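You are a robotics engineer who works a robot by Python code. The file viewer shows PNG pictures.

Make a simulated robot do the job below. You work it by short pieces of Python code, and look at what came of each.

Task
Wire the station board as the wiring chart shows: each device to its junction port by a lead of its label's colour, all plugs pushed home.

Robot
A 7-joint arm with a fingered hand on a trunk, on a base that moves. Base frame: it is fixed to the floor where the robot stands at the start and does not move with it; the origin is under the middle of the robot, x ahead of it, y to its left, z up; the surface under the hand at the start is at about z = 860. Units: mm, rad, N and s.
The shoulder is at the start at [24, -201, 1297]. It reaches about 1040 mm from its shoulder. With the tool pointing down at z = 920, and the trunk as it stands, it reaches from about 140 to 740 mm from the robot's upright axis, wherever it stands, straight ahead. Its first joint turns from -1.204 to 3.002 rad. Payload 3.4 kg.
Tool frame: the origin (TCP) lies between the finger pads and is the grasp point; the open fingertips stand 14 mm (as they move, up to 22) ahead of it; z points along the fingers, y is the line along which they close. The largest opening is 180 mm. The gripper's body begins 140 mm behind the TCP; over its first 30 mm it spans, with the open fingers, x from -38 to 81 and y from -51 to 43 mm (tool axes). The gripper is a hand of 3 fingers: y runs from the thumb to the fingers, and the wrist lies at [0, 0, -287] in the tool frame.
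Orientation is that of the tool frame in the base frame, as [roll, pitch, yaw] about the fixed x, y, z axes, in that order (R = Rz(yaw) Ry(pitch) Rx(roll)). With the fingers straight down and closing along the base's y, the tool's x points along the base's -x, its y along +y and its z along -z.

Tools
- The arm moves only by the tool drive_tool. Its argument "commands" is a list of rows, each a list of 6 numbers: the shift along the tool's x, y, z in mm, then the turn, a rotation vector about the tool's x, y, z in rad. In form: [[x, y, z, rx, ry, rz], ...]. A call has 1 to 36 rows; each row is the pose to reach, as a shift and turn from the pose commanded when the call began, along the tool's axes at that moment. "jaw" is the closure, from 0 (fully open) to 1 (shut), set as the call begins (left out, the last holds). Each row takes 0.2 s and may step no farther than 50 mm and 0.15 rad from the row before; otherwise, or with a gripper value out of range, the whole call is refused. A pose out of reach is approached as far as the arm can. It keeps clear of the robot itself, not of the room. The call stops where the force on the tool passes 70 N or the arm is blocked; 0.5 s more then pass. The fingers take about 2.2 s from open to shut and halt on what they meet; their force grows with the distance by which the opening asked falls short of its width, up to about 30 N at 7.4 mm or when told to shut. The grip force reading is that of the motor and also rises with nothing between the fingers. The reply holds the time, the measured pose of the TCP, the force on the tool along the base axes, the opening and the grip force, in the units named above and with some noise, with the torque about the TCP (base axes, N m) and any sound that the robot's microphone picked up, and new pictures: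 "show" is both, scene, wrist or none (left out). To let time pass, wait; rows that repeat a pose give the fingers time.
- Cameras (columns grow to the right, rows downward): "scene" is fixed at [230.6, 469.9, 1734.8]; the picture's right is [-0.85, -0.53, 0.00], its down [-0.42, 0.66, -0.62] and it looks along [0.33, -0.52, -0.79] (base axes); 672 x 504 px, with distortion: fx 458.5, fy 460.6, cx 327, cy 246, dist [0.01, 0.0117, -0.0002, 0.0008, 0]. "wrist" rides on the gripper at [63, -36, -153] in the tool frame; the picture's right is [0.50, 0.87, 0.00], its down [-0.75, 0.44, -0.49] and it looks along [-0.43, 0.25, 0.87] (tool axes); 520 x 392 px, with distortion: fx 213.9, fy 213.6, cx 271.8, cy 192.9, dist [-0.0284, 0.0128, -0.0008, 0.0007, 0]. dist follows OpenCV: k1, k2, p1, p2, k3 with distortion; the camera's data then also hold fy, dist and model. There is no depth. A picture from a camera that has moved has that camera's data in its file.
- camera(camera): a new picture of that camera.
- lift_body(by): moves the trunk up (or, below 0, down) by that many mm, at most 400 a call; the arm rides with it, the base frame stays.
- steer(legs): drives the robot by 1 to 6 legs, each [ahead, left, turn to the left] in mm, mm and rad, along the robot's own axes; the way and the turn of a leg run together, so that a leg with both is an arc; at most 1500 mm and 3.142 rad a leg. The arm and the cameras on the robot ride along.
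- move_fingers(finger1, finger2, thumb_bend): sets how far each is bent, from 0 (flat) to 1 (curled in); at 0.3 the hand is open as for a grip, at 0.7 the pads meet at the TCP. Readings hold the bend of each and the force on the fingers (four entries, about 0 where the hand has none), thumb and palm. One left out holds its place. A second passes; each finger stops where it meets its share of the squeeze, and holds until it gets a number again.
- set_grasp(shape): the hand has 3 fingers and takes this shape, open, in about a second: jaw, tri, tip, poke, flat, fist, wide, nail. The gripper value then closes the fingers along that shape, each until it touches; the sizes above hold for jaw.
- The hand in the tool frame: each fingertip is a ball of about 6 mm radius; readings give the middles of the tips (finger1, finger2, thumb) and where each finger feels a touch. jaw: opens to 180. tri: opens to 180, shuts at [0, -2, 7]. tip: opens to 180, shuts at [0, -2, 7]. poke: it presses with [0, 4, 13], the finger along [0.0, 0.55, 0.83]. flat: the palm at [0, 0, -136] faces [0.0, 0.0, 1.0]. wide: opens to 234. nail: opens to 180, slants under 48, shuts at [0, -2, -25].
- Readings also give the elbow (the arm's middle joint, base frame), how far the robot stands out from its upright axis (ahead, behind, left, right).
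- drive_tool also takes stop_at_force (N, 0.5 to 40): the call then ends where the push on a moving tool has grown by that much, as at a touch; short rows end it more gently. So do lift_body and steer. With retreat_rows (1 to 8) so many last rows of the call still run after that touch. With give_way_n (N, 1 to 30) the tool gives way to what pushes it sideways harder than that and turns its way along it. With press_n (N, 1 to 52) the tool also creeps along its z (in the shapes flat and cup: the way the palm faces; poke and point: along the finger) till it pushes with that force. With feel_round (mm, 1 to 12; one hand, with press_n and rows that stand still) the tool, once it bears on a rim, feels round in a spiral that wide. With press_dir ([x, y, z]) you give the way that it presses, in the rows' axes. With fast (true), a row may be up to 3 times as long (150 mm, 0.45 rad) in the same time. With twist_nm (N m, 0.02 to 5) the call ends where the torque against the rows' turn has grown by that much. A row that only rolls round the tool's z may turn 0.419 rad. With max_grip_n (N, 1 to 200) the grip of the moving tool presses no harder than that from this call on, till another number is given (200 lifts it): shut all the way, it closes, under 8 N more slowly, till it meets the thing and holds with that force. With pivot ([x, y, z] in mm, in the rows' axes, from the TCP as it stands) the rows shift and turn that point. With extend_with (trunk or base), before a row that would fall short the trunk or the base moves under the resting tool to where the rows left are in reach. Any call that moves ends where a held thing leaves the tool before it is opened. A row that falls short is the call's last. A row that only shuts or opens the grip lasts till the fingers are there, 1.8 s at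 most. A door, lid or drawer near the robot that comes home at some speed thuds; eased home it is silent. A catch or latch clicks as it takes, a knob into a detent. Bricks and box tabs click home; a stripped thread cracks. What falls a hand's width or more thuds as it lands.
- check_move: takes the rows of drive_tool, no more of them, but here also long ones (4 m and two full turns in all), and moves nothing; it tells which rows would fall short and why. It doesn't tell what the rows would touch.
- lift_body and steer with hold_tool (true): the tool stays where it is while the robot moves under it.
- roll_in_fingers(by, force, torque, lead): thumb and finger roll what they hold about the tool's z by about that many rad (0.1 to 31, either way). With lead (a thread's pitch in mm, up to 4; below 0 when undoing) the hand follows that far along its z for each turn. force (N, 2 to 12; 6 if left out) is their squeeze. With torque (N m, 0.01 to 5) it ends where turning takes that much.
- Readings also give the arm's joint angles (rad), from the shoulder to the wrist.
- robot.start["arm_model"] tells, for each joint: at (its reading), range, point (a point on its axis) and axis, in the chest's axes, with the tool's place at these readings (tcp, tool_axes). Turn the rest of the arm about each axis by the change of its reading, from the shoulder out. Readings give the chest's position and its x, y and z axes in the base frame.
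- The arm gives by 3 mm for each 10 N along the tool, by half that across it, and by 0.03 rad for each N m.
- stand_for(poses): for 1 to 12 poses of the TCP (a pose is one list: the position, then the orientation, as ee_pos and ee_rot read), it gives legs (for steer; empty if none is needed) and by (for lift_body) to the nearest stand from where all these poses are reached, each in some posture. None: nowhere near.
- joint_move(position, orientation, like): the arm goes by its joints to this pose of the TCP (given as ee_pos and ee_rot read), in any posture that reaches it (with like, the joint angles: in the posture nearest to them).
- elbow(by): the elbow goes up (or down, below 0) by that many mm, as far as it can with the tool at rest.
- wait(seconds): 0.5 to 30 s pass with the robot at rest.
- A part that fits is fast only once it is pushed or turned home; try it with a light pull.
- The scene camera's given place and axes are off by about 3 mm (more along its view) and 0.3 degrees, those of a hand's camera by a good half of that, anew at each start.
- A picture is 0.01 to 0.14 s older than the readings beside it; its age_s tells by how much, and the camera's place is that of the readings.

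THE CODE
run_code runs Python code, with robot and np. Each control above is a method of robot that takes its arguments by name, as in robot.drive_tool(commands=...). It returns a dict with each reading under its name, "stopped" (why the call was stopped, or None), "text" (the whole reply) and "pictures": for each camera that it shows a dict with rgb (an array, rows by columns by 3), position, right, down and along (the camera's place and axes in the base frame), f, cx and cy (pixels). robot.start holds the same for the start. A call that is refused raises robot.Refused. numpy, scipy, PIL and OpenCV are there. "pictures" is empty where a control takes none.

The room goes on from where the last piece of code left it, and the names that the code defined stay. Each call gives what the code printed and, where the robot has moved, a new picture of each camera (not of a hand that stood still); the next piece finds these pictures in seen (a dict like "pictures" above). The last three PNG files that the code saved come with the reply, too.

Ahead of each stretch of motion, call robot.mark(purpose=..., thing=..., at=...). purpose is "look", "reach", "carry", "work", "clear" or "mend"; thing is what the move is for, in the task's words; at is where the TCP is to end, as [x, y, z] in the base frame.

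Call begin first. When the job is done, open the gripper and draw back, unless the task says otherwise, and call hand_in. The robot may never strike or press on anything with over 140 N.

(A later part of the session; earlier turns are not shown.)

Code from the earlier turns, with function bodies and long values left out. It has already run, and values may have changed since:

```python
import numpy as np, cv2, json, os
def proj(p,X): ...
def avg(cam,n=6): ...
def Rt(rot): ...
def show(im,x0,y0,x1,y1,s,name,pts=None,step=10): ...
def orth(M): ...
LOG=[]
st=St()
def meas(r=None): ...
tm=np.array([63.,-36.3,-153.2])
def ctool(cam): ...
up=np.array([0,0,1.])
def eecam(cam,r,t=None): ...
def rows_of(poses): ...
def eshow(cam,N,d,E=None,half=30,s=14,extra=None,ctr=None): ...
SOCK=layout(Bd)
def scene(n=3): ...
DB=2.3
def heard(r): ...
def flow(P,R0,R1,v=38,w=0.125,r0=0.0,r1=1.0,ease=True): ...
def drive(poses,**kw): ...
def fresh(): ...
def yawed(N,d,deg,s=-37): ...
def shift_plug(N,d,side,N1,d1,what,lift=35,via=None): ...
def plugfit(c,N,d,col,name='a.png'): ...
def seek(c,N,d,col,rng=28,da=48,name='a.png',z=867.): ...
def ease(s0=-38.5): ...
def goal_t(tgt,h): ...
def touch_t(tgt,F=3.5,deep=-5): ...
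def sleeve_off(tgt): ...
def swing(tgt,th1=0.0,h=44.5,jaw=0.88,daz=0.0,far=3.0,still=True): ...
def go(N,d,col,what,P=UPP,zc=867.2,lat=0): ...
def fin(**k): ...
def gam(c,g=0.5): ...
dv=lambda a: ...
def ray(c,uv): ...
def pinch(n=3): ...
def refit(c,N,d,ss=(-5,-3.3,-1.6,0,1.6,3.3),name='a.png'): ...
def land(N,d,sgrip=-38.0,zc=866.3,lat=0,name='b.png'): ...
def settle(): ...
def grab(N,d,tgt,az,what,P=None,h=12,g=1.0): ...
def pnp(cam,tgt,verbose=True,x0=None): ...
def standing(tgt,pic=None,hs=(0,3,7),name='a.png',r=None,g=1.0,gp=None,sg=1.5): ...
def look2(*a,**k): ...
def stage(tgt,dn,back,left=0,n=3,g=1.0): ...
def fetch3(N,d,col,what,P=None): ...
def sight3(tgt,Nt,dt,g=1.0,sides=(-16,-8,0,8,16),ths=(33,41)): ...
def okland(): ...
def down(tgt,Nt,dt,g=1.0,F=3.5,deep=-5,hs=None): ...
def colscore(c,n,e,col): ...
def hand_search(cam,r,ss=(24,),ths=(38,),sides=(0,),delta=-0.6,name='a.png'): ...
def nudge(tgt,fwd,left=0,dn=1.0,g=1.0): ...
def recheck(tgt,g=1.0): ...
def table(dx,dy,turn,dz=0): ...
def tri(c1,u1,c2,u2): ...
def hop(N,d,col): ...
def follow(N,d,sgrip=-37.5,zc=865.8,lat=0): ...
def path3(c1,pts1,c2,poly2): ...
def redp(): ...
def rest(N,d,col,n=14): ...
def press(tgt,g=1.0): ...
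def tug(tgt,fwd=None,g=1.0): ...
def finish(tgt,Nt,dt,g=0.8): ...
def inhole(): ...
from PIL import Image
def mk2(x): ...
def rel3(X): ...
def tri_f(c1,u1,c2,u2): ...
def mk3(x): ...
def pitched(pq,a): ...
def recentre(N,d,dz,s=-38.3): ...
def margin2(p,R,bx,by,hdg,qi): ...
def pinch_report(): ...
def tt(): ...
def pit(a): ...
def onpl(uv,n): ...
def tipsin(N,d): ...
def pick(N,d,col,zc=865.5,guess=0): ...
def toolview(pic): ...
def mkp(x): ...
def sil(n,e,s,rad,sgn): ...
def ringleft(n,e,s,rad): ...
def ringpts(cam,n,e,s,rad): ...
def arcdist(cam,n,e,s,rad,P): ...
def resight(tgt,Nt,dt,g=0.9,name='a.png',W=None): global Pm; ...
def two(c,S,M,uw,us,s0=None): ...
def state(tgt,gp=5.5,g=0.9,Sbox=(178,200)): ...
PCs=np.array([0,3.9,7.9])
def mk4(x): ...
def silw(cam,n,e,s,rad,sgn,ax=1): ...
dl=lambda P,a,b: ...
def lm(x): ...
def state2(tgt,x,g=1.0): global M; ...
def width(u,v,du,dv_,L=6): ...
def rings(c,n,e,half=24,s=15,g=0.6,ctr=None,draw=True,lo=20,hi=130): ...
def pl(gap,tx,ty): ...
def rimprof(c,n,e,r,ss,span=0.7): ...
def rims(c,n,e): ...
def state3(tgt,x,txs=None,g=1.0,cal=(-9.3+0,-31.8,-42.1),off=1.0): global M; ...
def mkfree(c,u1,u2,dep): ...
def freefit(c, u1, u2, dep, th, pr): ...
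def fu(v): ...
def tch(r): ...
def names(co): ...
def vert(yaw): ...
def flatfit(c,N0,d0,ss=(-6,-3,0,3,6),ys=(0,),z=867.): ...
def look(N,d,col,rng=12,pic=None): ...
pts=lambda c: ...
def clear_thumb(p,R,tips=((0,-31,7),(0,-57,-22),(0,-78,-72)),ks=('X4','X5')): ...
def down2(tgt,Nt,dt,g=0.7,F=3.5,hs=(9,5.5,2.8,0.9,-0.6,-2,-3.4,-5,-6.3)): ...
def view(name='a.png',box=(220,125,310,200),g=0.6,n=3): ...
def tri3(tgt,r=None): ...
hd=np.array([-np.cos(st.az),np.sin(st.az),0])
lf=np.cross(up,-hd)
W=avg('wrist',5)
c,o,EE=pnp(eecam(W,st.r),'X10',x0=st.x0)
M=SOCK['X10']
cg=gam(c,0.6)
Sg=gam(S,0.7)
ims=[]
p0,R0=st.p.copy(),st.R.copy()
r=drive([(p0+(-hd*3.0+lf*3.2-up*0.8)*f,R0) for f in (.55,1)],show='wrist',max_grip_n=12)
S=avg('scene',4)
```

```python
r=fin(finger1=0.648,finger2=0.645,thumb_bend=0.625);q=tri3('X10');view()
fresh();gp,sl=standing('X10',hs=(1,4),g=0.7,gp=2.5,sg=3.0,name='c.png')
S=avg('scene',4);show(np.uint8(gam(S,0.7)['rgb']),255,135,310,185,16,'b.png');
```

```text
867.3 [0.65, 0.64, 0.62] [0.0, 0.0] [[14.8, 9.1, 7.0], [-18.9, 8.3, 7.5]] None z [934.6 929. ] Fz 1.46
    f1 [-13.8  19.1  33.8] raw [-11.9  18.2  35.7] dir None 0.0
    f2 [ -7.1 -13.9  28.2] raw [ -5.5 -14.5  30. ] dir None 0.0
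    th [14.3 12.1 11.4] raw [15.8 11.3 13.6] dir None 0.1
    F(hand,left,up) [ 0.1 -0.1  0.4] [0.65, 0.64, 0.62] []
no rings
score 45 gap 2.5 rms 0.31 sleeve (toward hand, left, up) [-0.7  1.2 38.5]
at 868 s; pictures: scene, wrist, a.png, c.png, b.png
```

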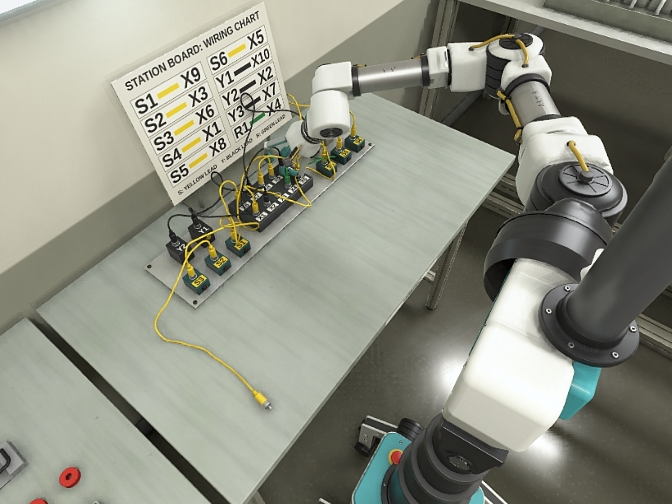

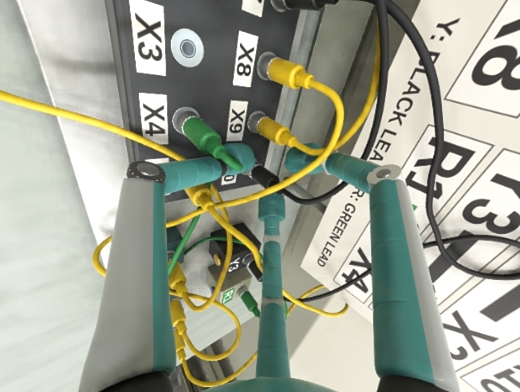

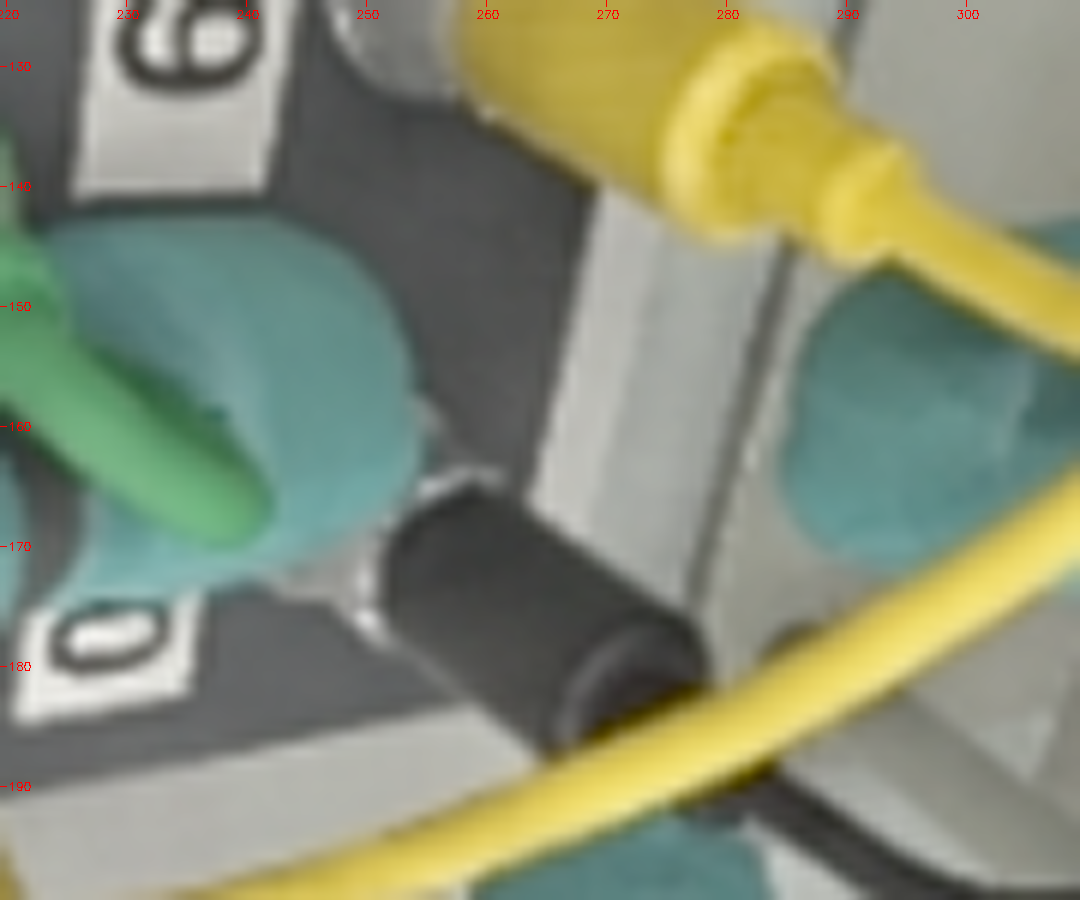

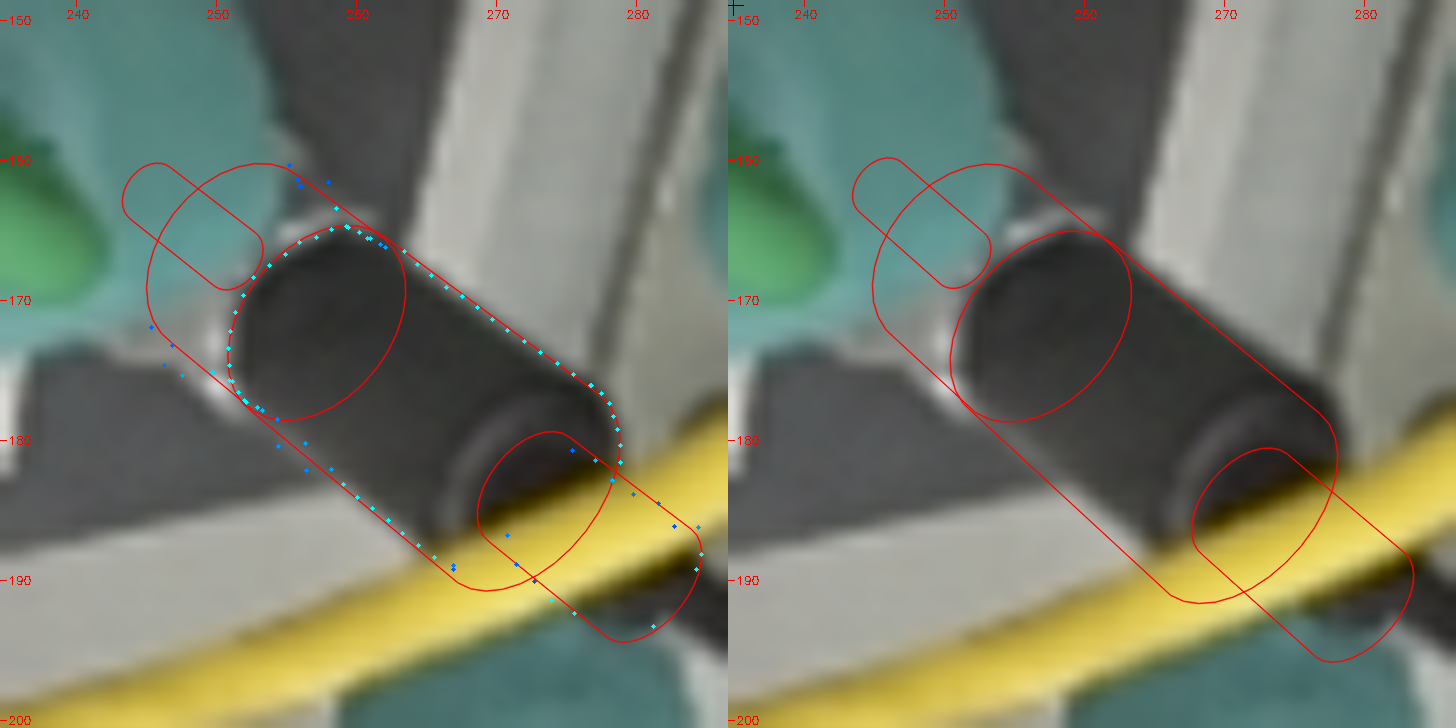

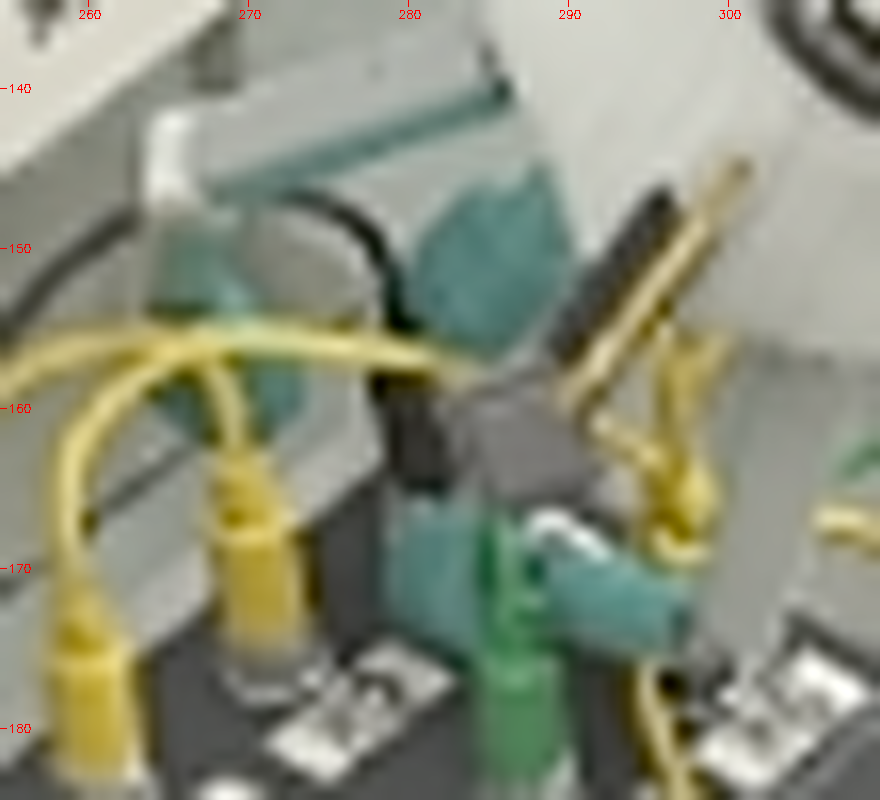

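```python
for L in LOG:
    p=np.array(L['ee_pos'])
    for k in ('X9','X8','X7','X5','X6','X1','X4'):
        if np.linalg.norm(p[:2]-SOCK[k][:2])<19 and p[2]-SOCK[k][2]<56 and max(L['finger forces'][:2])>2:
            print(k,L['time'],(p-SOCK[k]).round(1),L['ee_rot'],'F',L['force'],'ff',L.get('finger forces')[:2],L['fingertips'][:2],heard(L))
```

```text
X1 127.3 [-9.3 -0.2 49.4] [2.4, -0.05, 1.516] F [-0.1, -0.8, 1.3] ff [5.3, 5.1] [[5.9, 5.0, 6.4], [-8.6, 6.2, 6.4]] []
X1 130.2 [-12.7   0.6  37. ] [2.387, -0.048, 1.519] F [-0.5, -0.5, 12.8] ff [7.7, 7.0] [[8.0, 10.6, 6.7], [-9.3, 13.6, 6.8]] []
X1 134.3 [-14.1  -1.4  35.2] [2.382, -0.053, 1.518] F [-0.5, 1.2, 17.6] ff [10.1, 8.4] [[8.6, 14.2, 7.0], [-7.4, 15.4, 7.3]] []
X1 138.5 [-16.   -0.1  32.7] [2.385, -0.051, 1.519] F [-0.3, 0.7, 14.3] ff [8.1, 6.9] [[8.2, 13.1, 7.2], [-9.3, 14.7, 6.5]] ['heard: snap']
X1 143.2 [-10.9   0.6  41. ] [2.4, -0.047, 1.518] F [-0.3, 0.6, -1.6] ff [2.5, 2.0] [[7.6, 5.4, 6.7], [-8.8, 6.1, 6.8]] []
X4 237.0 [-8.4  3.2 48.3] [2.477, 0.007, 1.085] F [0.1, -0.8, 0.6] ff [4.1, 4.1] [[10.9, 5.3, 8.0], [-10.4, 7.1, 8.5]] []
X4 239.4 [-8.6  2.9 36.6] [2.484, -0.007, 1.077] F [0.7, -0.3, 1.2] ff [4.5, 4.6] [[11.5, 7.2, 8.2], [-11.1, 7.7, 7.9]] []
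X4 244.7 [ 0.4  0.5 50.5] [3.126, -0.002, 1.076] F [-0.1, -0.7, 2.5] ff [11.2, 11.4] [[7.9, 3.7, 6.5], [-6.9, 1.5, 5.8]] []
X4 245.8 [-3.  -0.7 45.2] [3.132, -0.002, 1.076] F [-0.4, -1.2, 13.4] ff [12.3, 19.3] [[7.9, 3.7, 6.5], [-6.9, 1.5, 5.8]] ['heard: snap']
X4 246.6 [-3.  -0.7 45.7] [3.137, 0.001, 1.078] F [-0.1, 1.1, 2.8] ff [11.9, 9.3] [[7.9, 3.7, 6.5], [-5.7, -0.2, 6.1]] []
X6 430.8 [-6.4  6.6 46.1] [2.441, -0.341, 0.634] F [-0.4, 0.4, 2.5] ff [3.4, 3.5] [[7.2, 2.1, 7.1], [-7.5, 11.8, 8.5]] []
X6 432.0 [-10.2   8.   40.5] [2.437, -0.342, 0.631] F [0.1, 0.0, 8.6] ff [5.3, 5.1] [[9.1, 3.7, 7.0], [-5.6, 13.1, 8.3]] []
X6 433.1 [-11.7   9.3  33.5] [2.435, -0.345, 0.633] F [0.4, 0.7, 10.8] ff [7.3, 5.4] [[10.3, 5.3, 8.3], [-4.4, 14.7, 8.4]] ['heard: snap']
X6 434.5 [-5.6  5.5 41.8] [2.444, -0.341, 0.631] F [-0.8, 1.0, -0.7] ff [3.1, 2.7] [[4.7, -0.7, 5.8], [-9.3, 7.6, 9.2]] []
X6 435.3 [-5.   5.1 44.1] [2.444, -0.341, 0.631] F [-1.0, 0.7, -2.0] ff [3.3, 2.4] [[4.7, -0.7, 5.8], [-9.5, 6.3, 9.0]] []
X9 450.2 [-9.3  7.7 51.4] [2.471, -0.101, 0.815] F [-1.1, 0.5, 2.1] ff [3.4, 3.5] [[7.5, 6.6, 7.4], [-8.9, 8.7, 9.1]] []
X9 451.6 [-7.8  5.9 49.3] [2.471, -0.101, 0.815] F [0.4, -0.2, 3.0] ff [3.5, 3.5] [[7.5, 6.6, 7.4], [-8.1, 8.3, 8.6]] []
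X9 452.5 [-8.7  8.  41.7] [2.468, -0.103, 0.815] F [-0.2, -0.3, 8.5] ff [4.7, 5.3] [[7.8, 8.8, 8.5], [-8.5, 12.2, 8.7]] []
X9 453.9 [-13.8  11.   35.6] [2.466, -0.103, 0.815] F [0.1, -0.6, 9.2] ff [5.3, 4.8] [[8.4, 10.8, 8.5], [-8.2, 14.7, 8.9]] ['heard: snap']
X8 481.8 [-11.5  -2.1  48.6] [2.465, 0.254, 1.761] F [1.1, -1.0, 2.4] ff [5.2, 5.2] [[6.0, 9.6, 9.2], [-7.8, 3.4, 8.0]] []
X8 482.8 [-12.9  -1.2  42.4] [2.459, 0.255, 1.757] F [0.5, -1.1, 8.4] ff [4.9, 7.4] [[5.5, 12.3, 8.8], [-7.5, 4.5, 9.0]] []
X8 483.9 [-15.   -3.9  38.2] [2.451, 0.257, 1.755] F [-0.2, -1.2, 15.3] ff [7.6, 10.3] [[3.7, 13.9, 7.9], [-10.7, 6.2, 9.3]] []
X8 485.3 [-18.2  -0.1  32.7] [2.45, 0.258, 1.758] F [-2.0, -0.3, 17.0] ff [6.5, 11.5] [[3.0, 15.4, 8.3], [-12.3, 9.6, 8.8]] ['heard: snap']
X7 540.6 [-9.6 -5.1 48.9] [2.507, 0.127, 1.99] F [-0.3, 0.5, 2.6] ff [5.0, 5.0] [[6.4, 6.6, 8.3], [-7.7, 3.2, 7.3]] []
X7 541.7 [-11.7  -5.1  43.5] [2.5, 0.128, 1.987] F [0.7, -0.7, 8.0] ff [5.2, 7.6] [[6.1, 11.0, 8.4], [-8.0, 5.4, 7.2]] []
X7 542.9 [-15.5  -4.2  36.8] [2.498, 0.131, 1.986] F [0.7, -0.2, 11.5] ff [5.6, 8.4] [[4.4, 11.2, 6.9], [-11.2, 6.5, 8.3]] ['heard: snap']
X5 560.1 [-9.8 -2.  49.4] [2.343, 0.038, 1.77] F [-0.8, -0.2, 2.3] ff [4.5, 4.6] [[9.6, 4.6, 9.6], [-6.7, 3.8, 8.5]] []
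X5 561.0 [-11.6  -5.5  40.5] [2.342, 0.038, 1.769] F [0.4, -0.9, 5.1] ff [4.7, 4.8] [[7.3, 6.3, 8.2], [-5.3, 5.0, 6.8]] []
X5 562.2 [-14.5  -4.7  36.2] [2.336, 0.036, 1.77] F [0.6, 0.3, 11.2] ff [6.0, 6.1] [[8.5, 11.1, 8.4], [-6.1, 9.1, 8.1]] []
X5 563.1 [-15.6  -4.6  32.3] [2.335, 0.036, 1.77] F [-0.6, -0.2, 12.7] ff [6.4, 6.6] [[8.1, 12.3, 9.2], [-5.3, 10.1, 8.0]] ['heard: snap']
at 868 s; pictures: none, as the robot has not moved
```

```python
sv=SOCK['X10']+hd*(-0.7)+lf*1.3+up*40.5
st.az=np.radians(23);hd=np.array([-np.cos(st.az),np.sin(st.az),0]);lf=np.cross(up,-hd)
Rg=Rt([2.45,0,np.pi/2-st.az]);PP=PCs+(PCs-tm)/np.linalg.norm(PCs-tm)*DB
pm,Rm=meas();pg=sv-st.dp-Rg@PP
print(pg,pg-SOCK['X10'],pm,st.p)
TH2=((0,-22.5,7),(0,-51,-19),(0,-74,-69))
for dz in (0,-14): print(clear_thumb(pg+up*dz+hd*(-dz*0.3),Rg,TH2,['X4','X5','X9']))
ps=flow([st.p,st.p+(pg-st.p)*[.35,.35,.6],pg],st.R,Rg,v=7,w=0.06)
print(len(ps),[q[0].round(1) for q in ps]);print(robot.check_move(commands=rows_of(ps+[(pg-up*20+hd*5,Rg)]))['text'])
```

```text
[ 817.07 -240.96  944.78] [-8.24  4.11 45.87] [ 824.4 -238.9  932.4] [ 824.8 -238.6  932.2]
[21.3, 17.0, 39.1]
[21.3, 17.0, 40.5]
6 [array([ 824.2, -238.8,  933.9]), array([ 822.2, -239.4,  937.9]), array([ 819.8, -240.1,  941.7]), array([ 818.1, -240.7,  943.7]), array([ 817.3, -240.9,  944.6]), array([ 817.1, -241. ,  944.8])]
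every row is in reach
fingertips at the last pose, as now bent (base frame): [[830.0, -230.0, 925.0], [816.0, -261.0, 925.0], [800.0, -234.0, 904.0]]
at 868 s; pictures: scene, wrist
```

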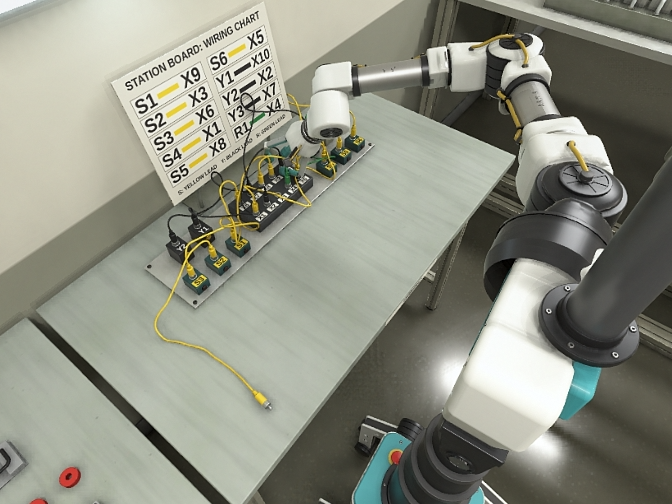

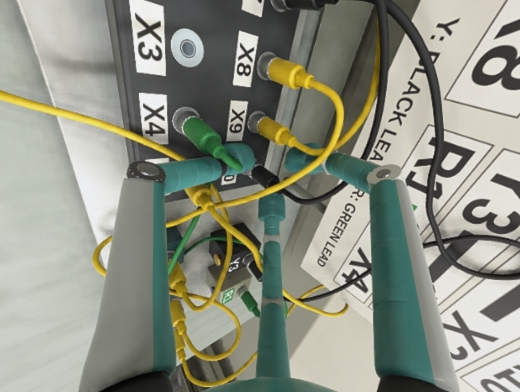

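```python
r=drive(ps,show='wrist',max_grip_n=11);print(r['time'],r['stopped'],r['ee_pos'],r['fingertips'],r['force'])
q=tri3('X10');view()
fresh();gp,sl=standing('X10',hs=(1,4),g=0.7,gp=2.5,sg=3.0,name='c.png')
S=avg('scene',4);show(np.uint8(gam(S,0.7)['rgb']),255,135,310,185,16,'b.png');
```

```text
869.0 None [817.2, -242.3, 945.0] [[16.9, 8.9, 6.5], [-18.4, 10.5, 7.1], [0.0, -23.8, 6.9]] [0.4, 0.1, -0.2]
    f1 [-4.1 17.3 45. ] raw [-2.5 16.3 46.8] dir None 0.0
    f2 [ -5.6 -18.4  45.6] raw [ -4.1 -19.   47.2] dir None 0.0
    th [21.2  0.3 23.6] raw [22.6 -0.6 25.7] dir None 0.0
    F(hand,left,up) [-0.3  0.2 -0.2] [0.64, 0.64, 0.62] []
no rings
score 24 gap 2.0 rms 0.49 sleeve (toward hand, left, up) [ 1.4  3.8 37.8]
at 869 s; pictures: scene, wrist, a.png, c.png, b.png
```

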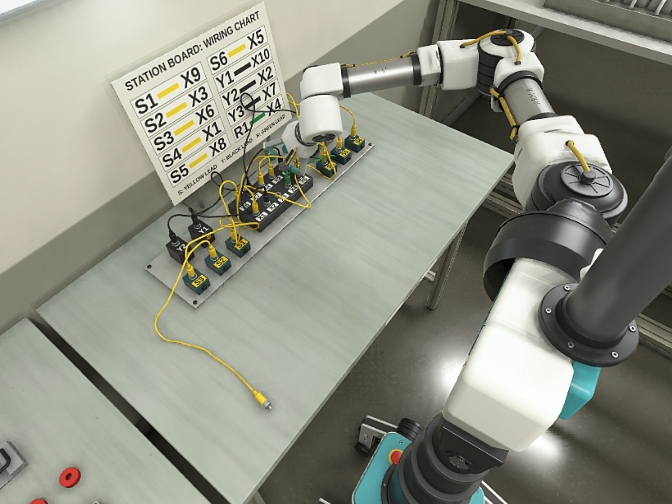

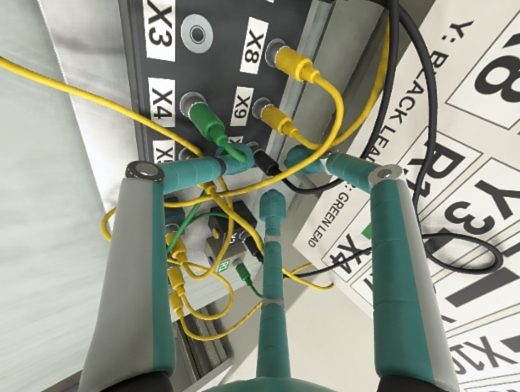

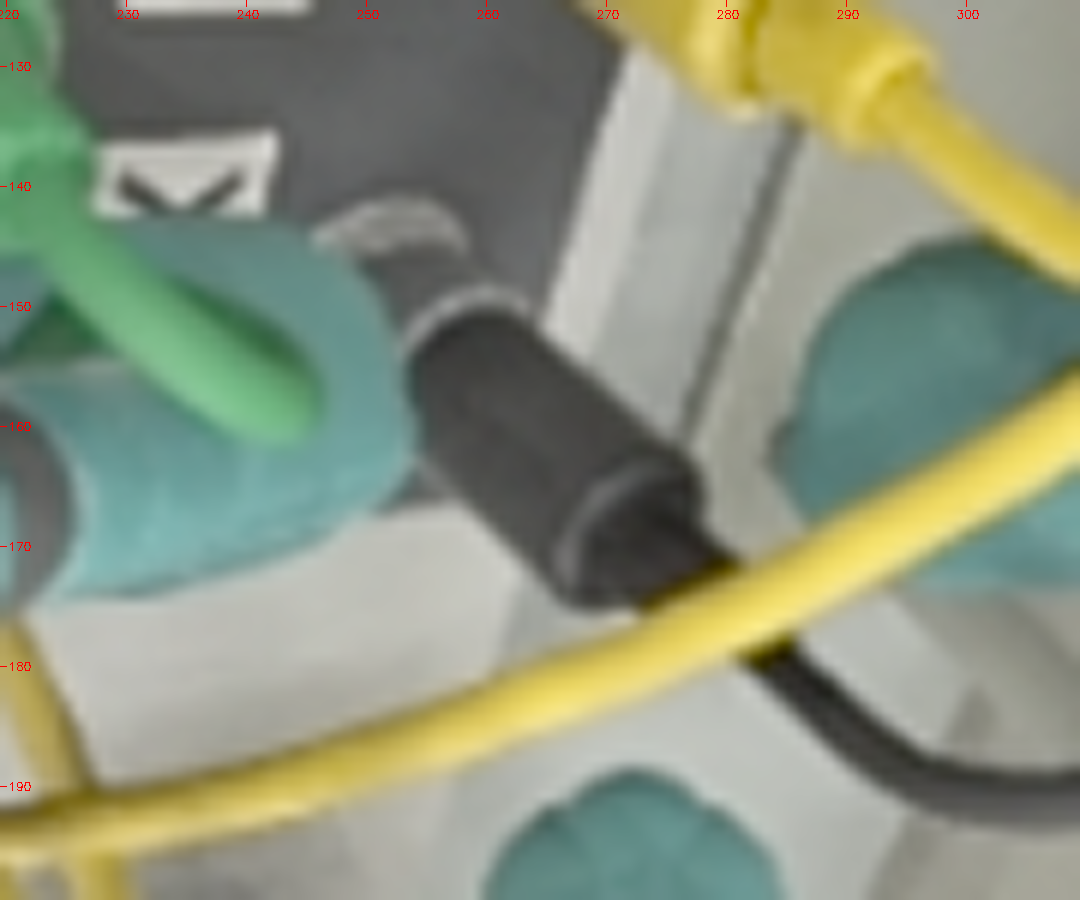

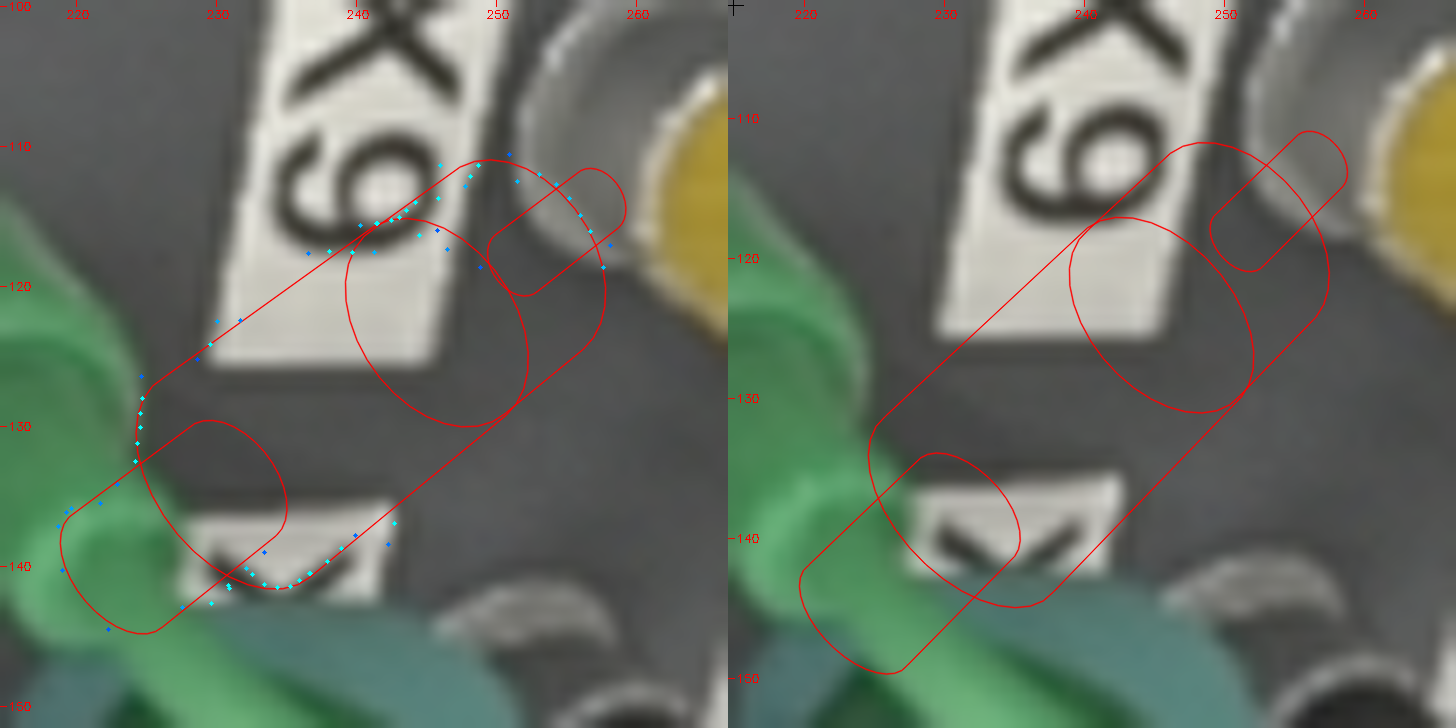

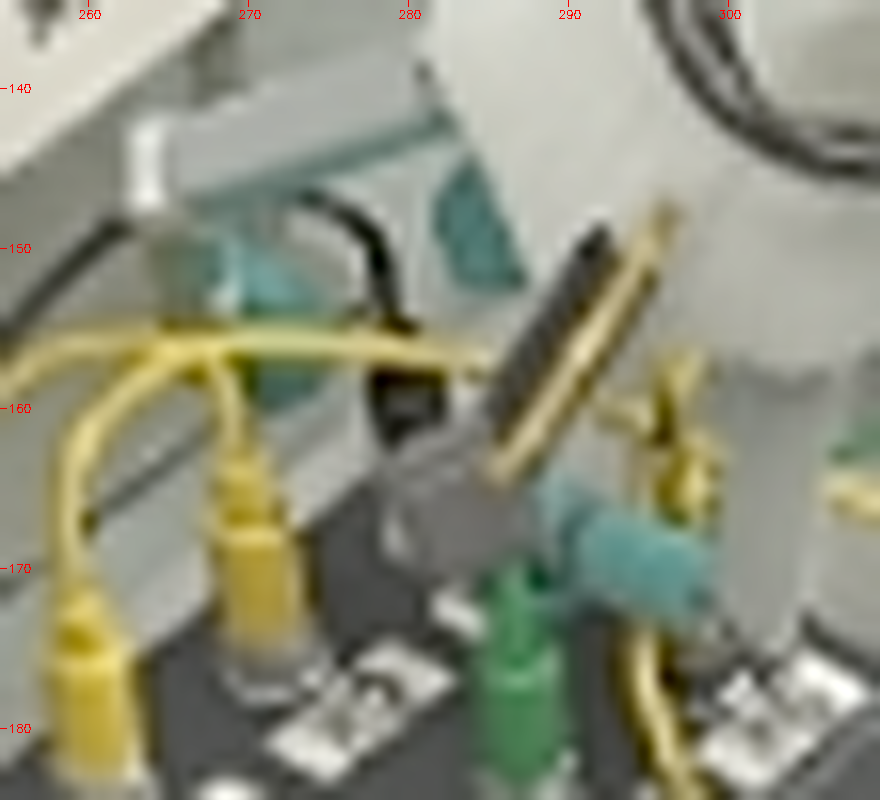

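```python
Rm=orth(np.array([[0.5,0.866,0],[-0.7528,0.4346,-0.4944],[-0.4282,0.2472,0.8692]]).T)
W=avg('wrist',5);gp,sl=standing('X10',pic=W,hs=(1,4),g=0.7,gp=2.5,sg=3.0,name='c.png')
c=st.cam;st.dp=ctool(c)[0]-meas()[0];print(st.dp)
B=np.array([hd,lf,up]).T;M=SOCK['X10'];e=-(B@sl)/np.linalg.norm(sl);n=M-e*gp
print(rims(gam(c,0.7),n,e))
p,R=ctool(c);print('closed pinch',((p+R@PP-M)@B).round(1))
im=eshow(gam(c,0.6),n,e,None,half=24,s=18,extra=[proj(c,p+R@PCs),proj(c,p+R@(PCs+[8,0,0])),proj(c,p+R@(PCs-[8,0,0]))]);Image.fromarray(im.astype(np.uint8)).save('a.png')
```

```text
no rings
score 55 gap 2.7 rms 0.27 sleeve (toward hand, left, up) [-1.9  0.8 38.6]
[-0.01  1.3  -0.76]
[ -9.8 -30.5 -44.2]
closed pinch [-0.7 -0.2 40.4]
at 869 s; pictures: c.png, a.png
```

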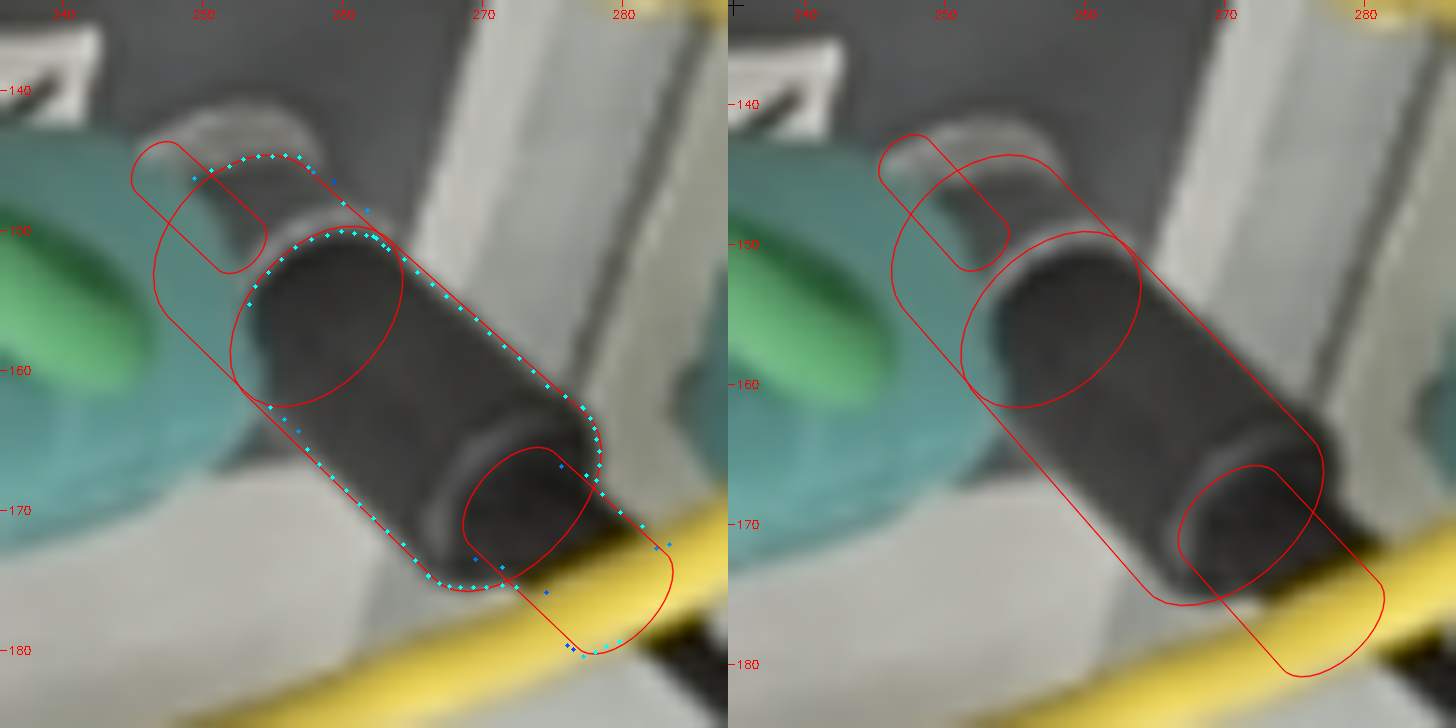

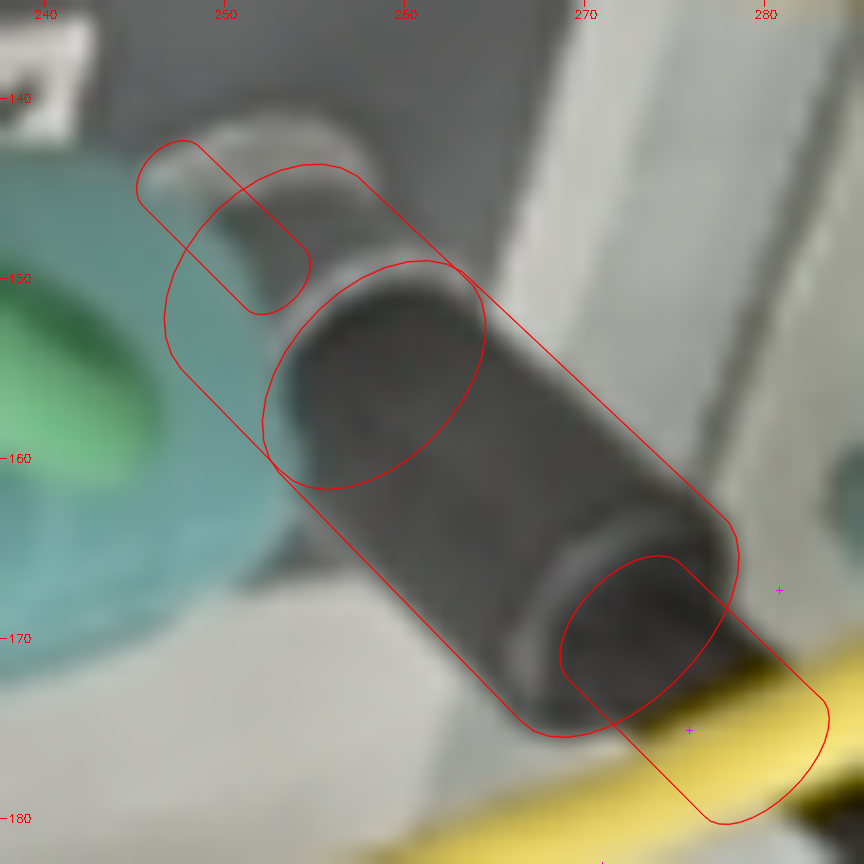

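```python
r=fin(finger1=0.705,finger2=0.705);q=tri3('X10');view()
fresh();gp,sl=standing('X10',hs=(1,4),g=0.7,gp=2.5,sg=3.0,name='c.png')
```

```text
870.3 [0.7, 0.69, 0.62] [2.6, 2.6] [[5.9, 2.0, 7.8], [-6.0, 3.8, 7.9]] [[1.9, -0.2, 6.0], [-2.7, 1.5, 6.9], None] z [942.1 943.1] Fz 0.52
    f1 [ 0.6  6.9 41.1] raw [ 1.8  6.5 43.2] dir [ 2.8 -4.  -0. ] 2.6
    f2 [-0.9 -5.1 42.2] raw [ 0.3 -5.4 44.2] dir [ 2.4  3.3 -0.7] 2.6
    th [21.3  1.  25.1] raw [22.3  0.6 27.4] dir None 0.0
    F(hand,left,up) [-1.1  0.2  0.7] [0.7, 0.69, 0.62] []
no rings
score 43 gap 4.9 rms 0.33 sleeve (toward hand, left, up) [ 3.9 -2.5 40.6]
at 870 s; pictures: scene, wrist, a.png, c.png
```

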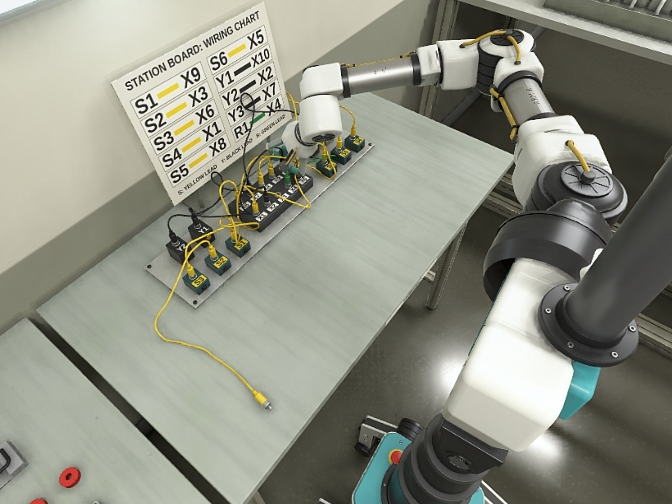

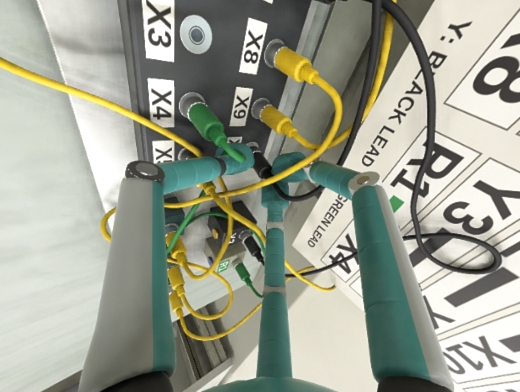

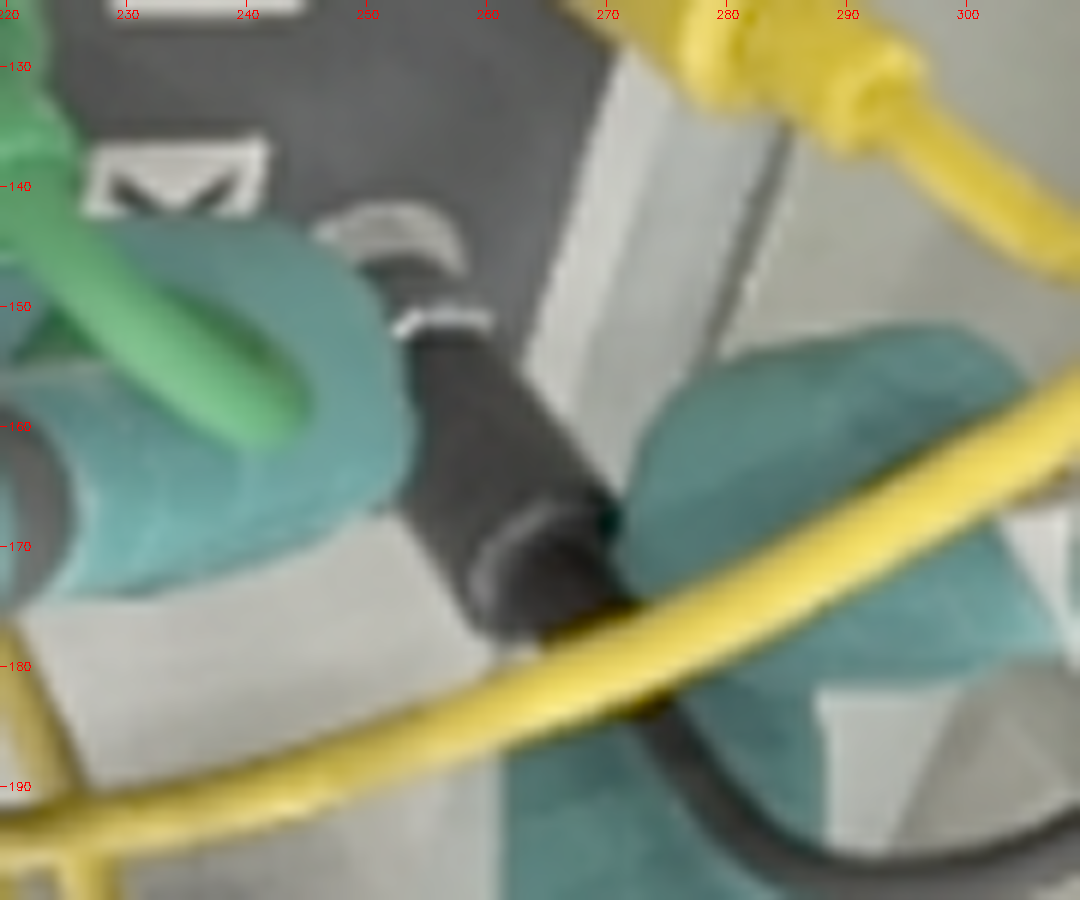

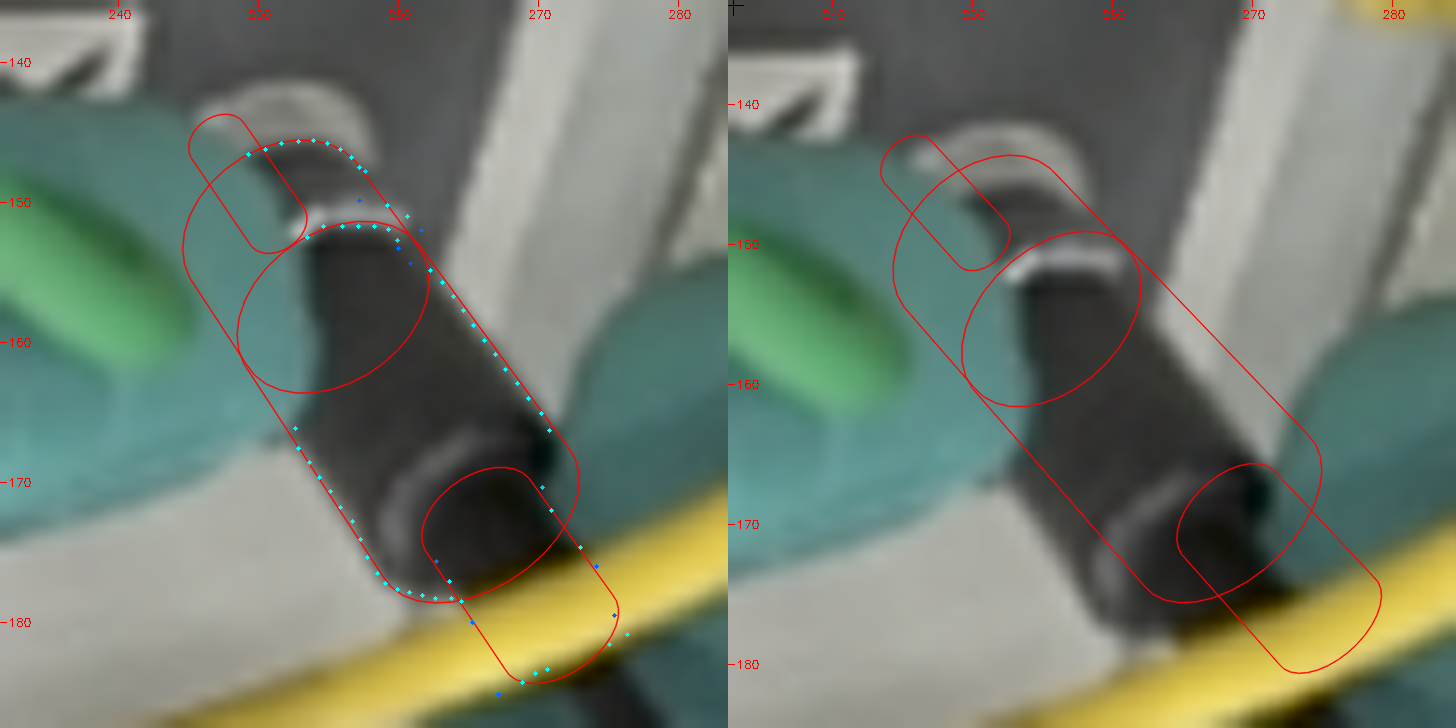

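```python
r=fin(finger1=0.668,finger2=0.668);q=tri3('X10');view()
def freeplug(tgt,g=0.7,gp0=3):
    W=avg('wrist',5);gp,sl=standing(tgt,pic=W,hs=(1,4),g=g,gp=gp0,sg=3.0,name='c.png')
    c=st.cam;st.dp=ctool(c)[0]-meas()[0];B=np.array([hd,lf,up]).T;M=SOCK[tgt];e=-(B@sl)/np.linalg.norm(sl);n=M-e*gp
    print('dp',st.dp,'rims',rims(gam(c,g),n,e),rims(c,n,e));p,R=ctool(c);print('closed pinch',((p+R@PP-M)@B).round(1));return gp,sl
gp,sl=freeplug('X10')
```

```text
871.8 [0.66, 0.66, 0.62] [0.0, 0.0] [[13.9, 8.0, 6.3], [-13.6, 7.9, 7.8]] None z [946.5 945.3] Fz 0.21
    f1 [-2.9 14.9 45.6] raw [-1.6 14.4 47.6] dir None 0.0
    f2 [ -3.7 -12.9  44.4] raw [ -2.5 -13.1  46.4] dir None 0.0
    th [21.6  0.9 24.7] raw [22.6  0.5 27. ] dir None 0.0
    F(hand,left,up) [-0.1  0.2  0.2] [0.66, 0.66, 0.62] []
no rings
score 55 gap 3.9 rms 0.27 sleeve (toward hand, left, up) [-2.1 -0.  39.9]
dp [-0.01  1.3  -0.76] rims [ -9.5 -29.9 -42.6] [ -9.4 -29.9 -42.6]
closed pinch [-0.7  0.9 41.7]
at 872 s; pictures: scene, wrist, a.png, c.png
```

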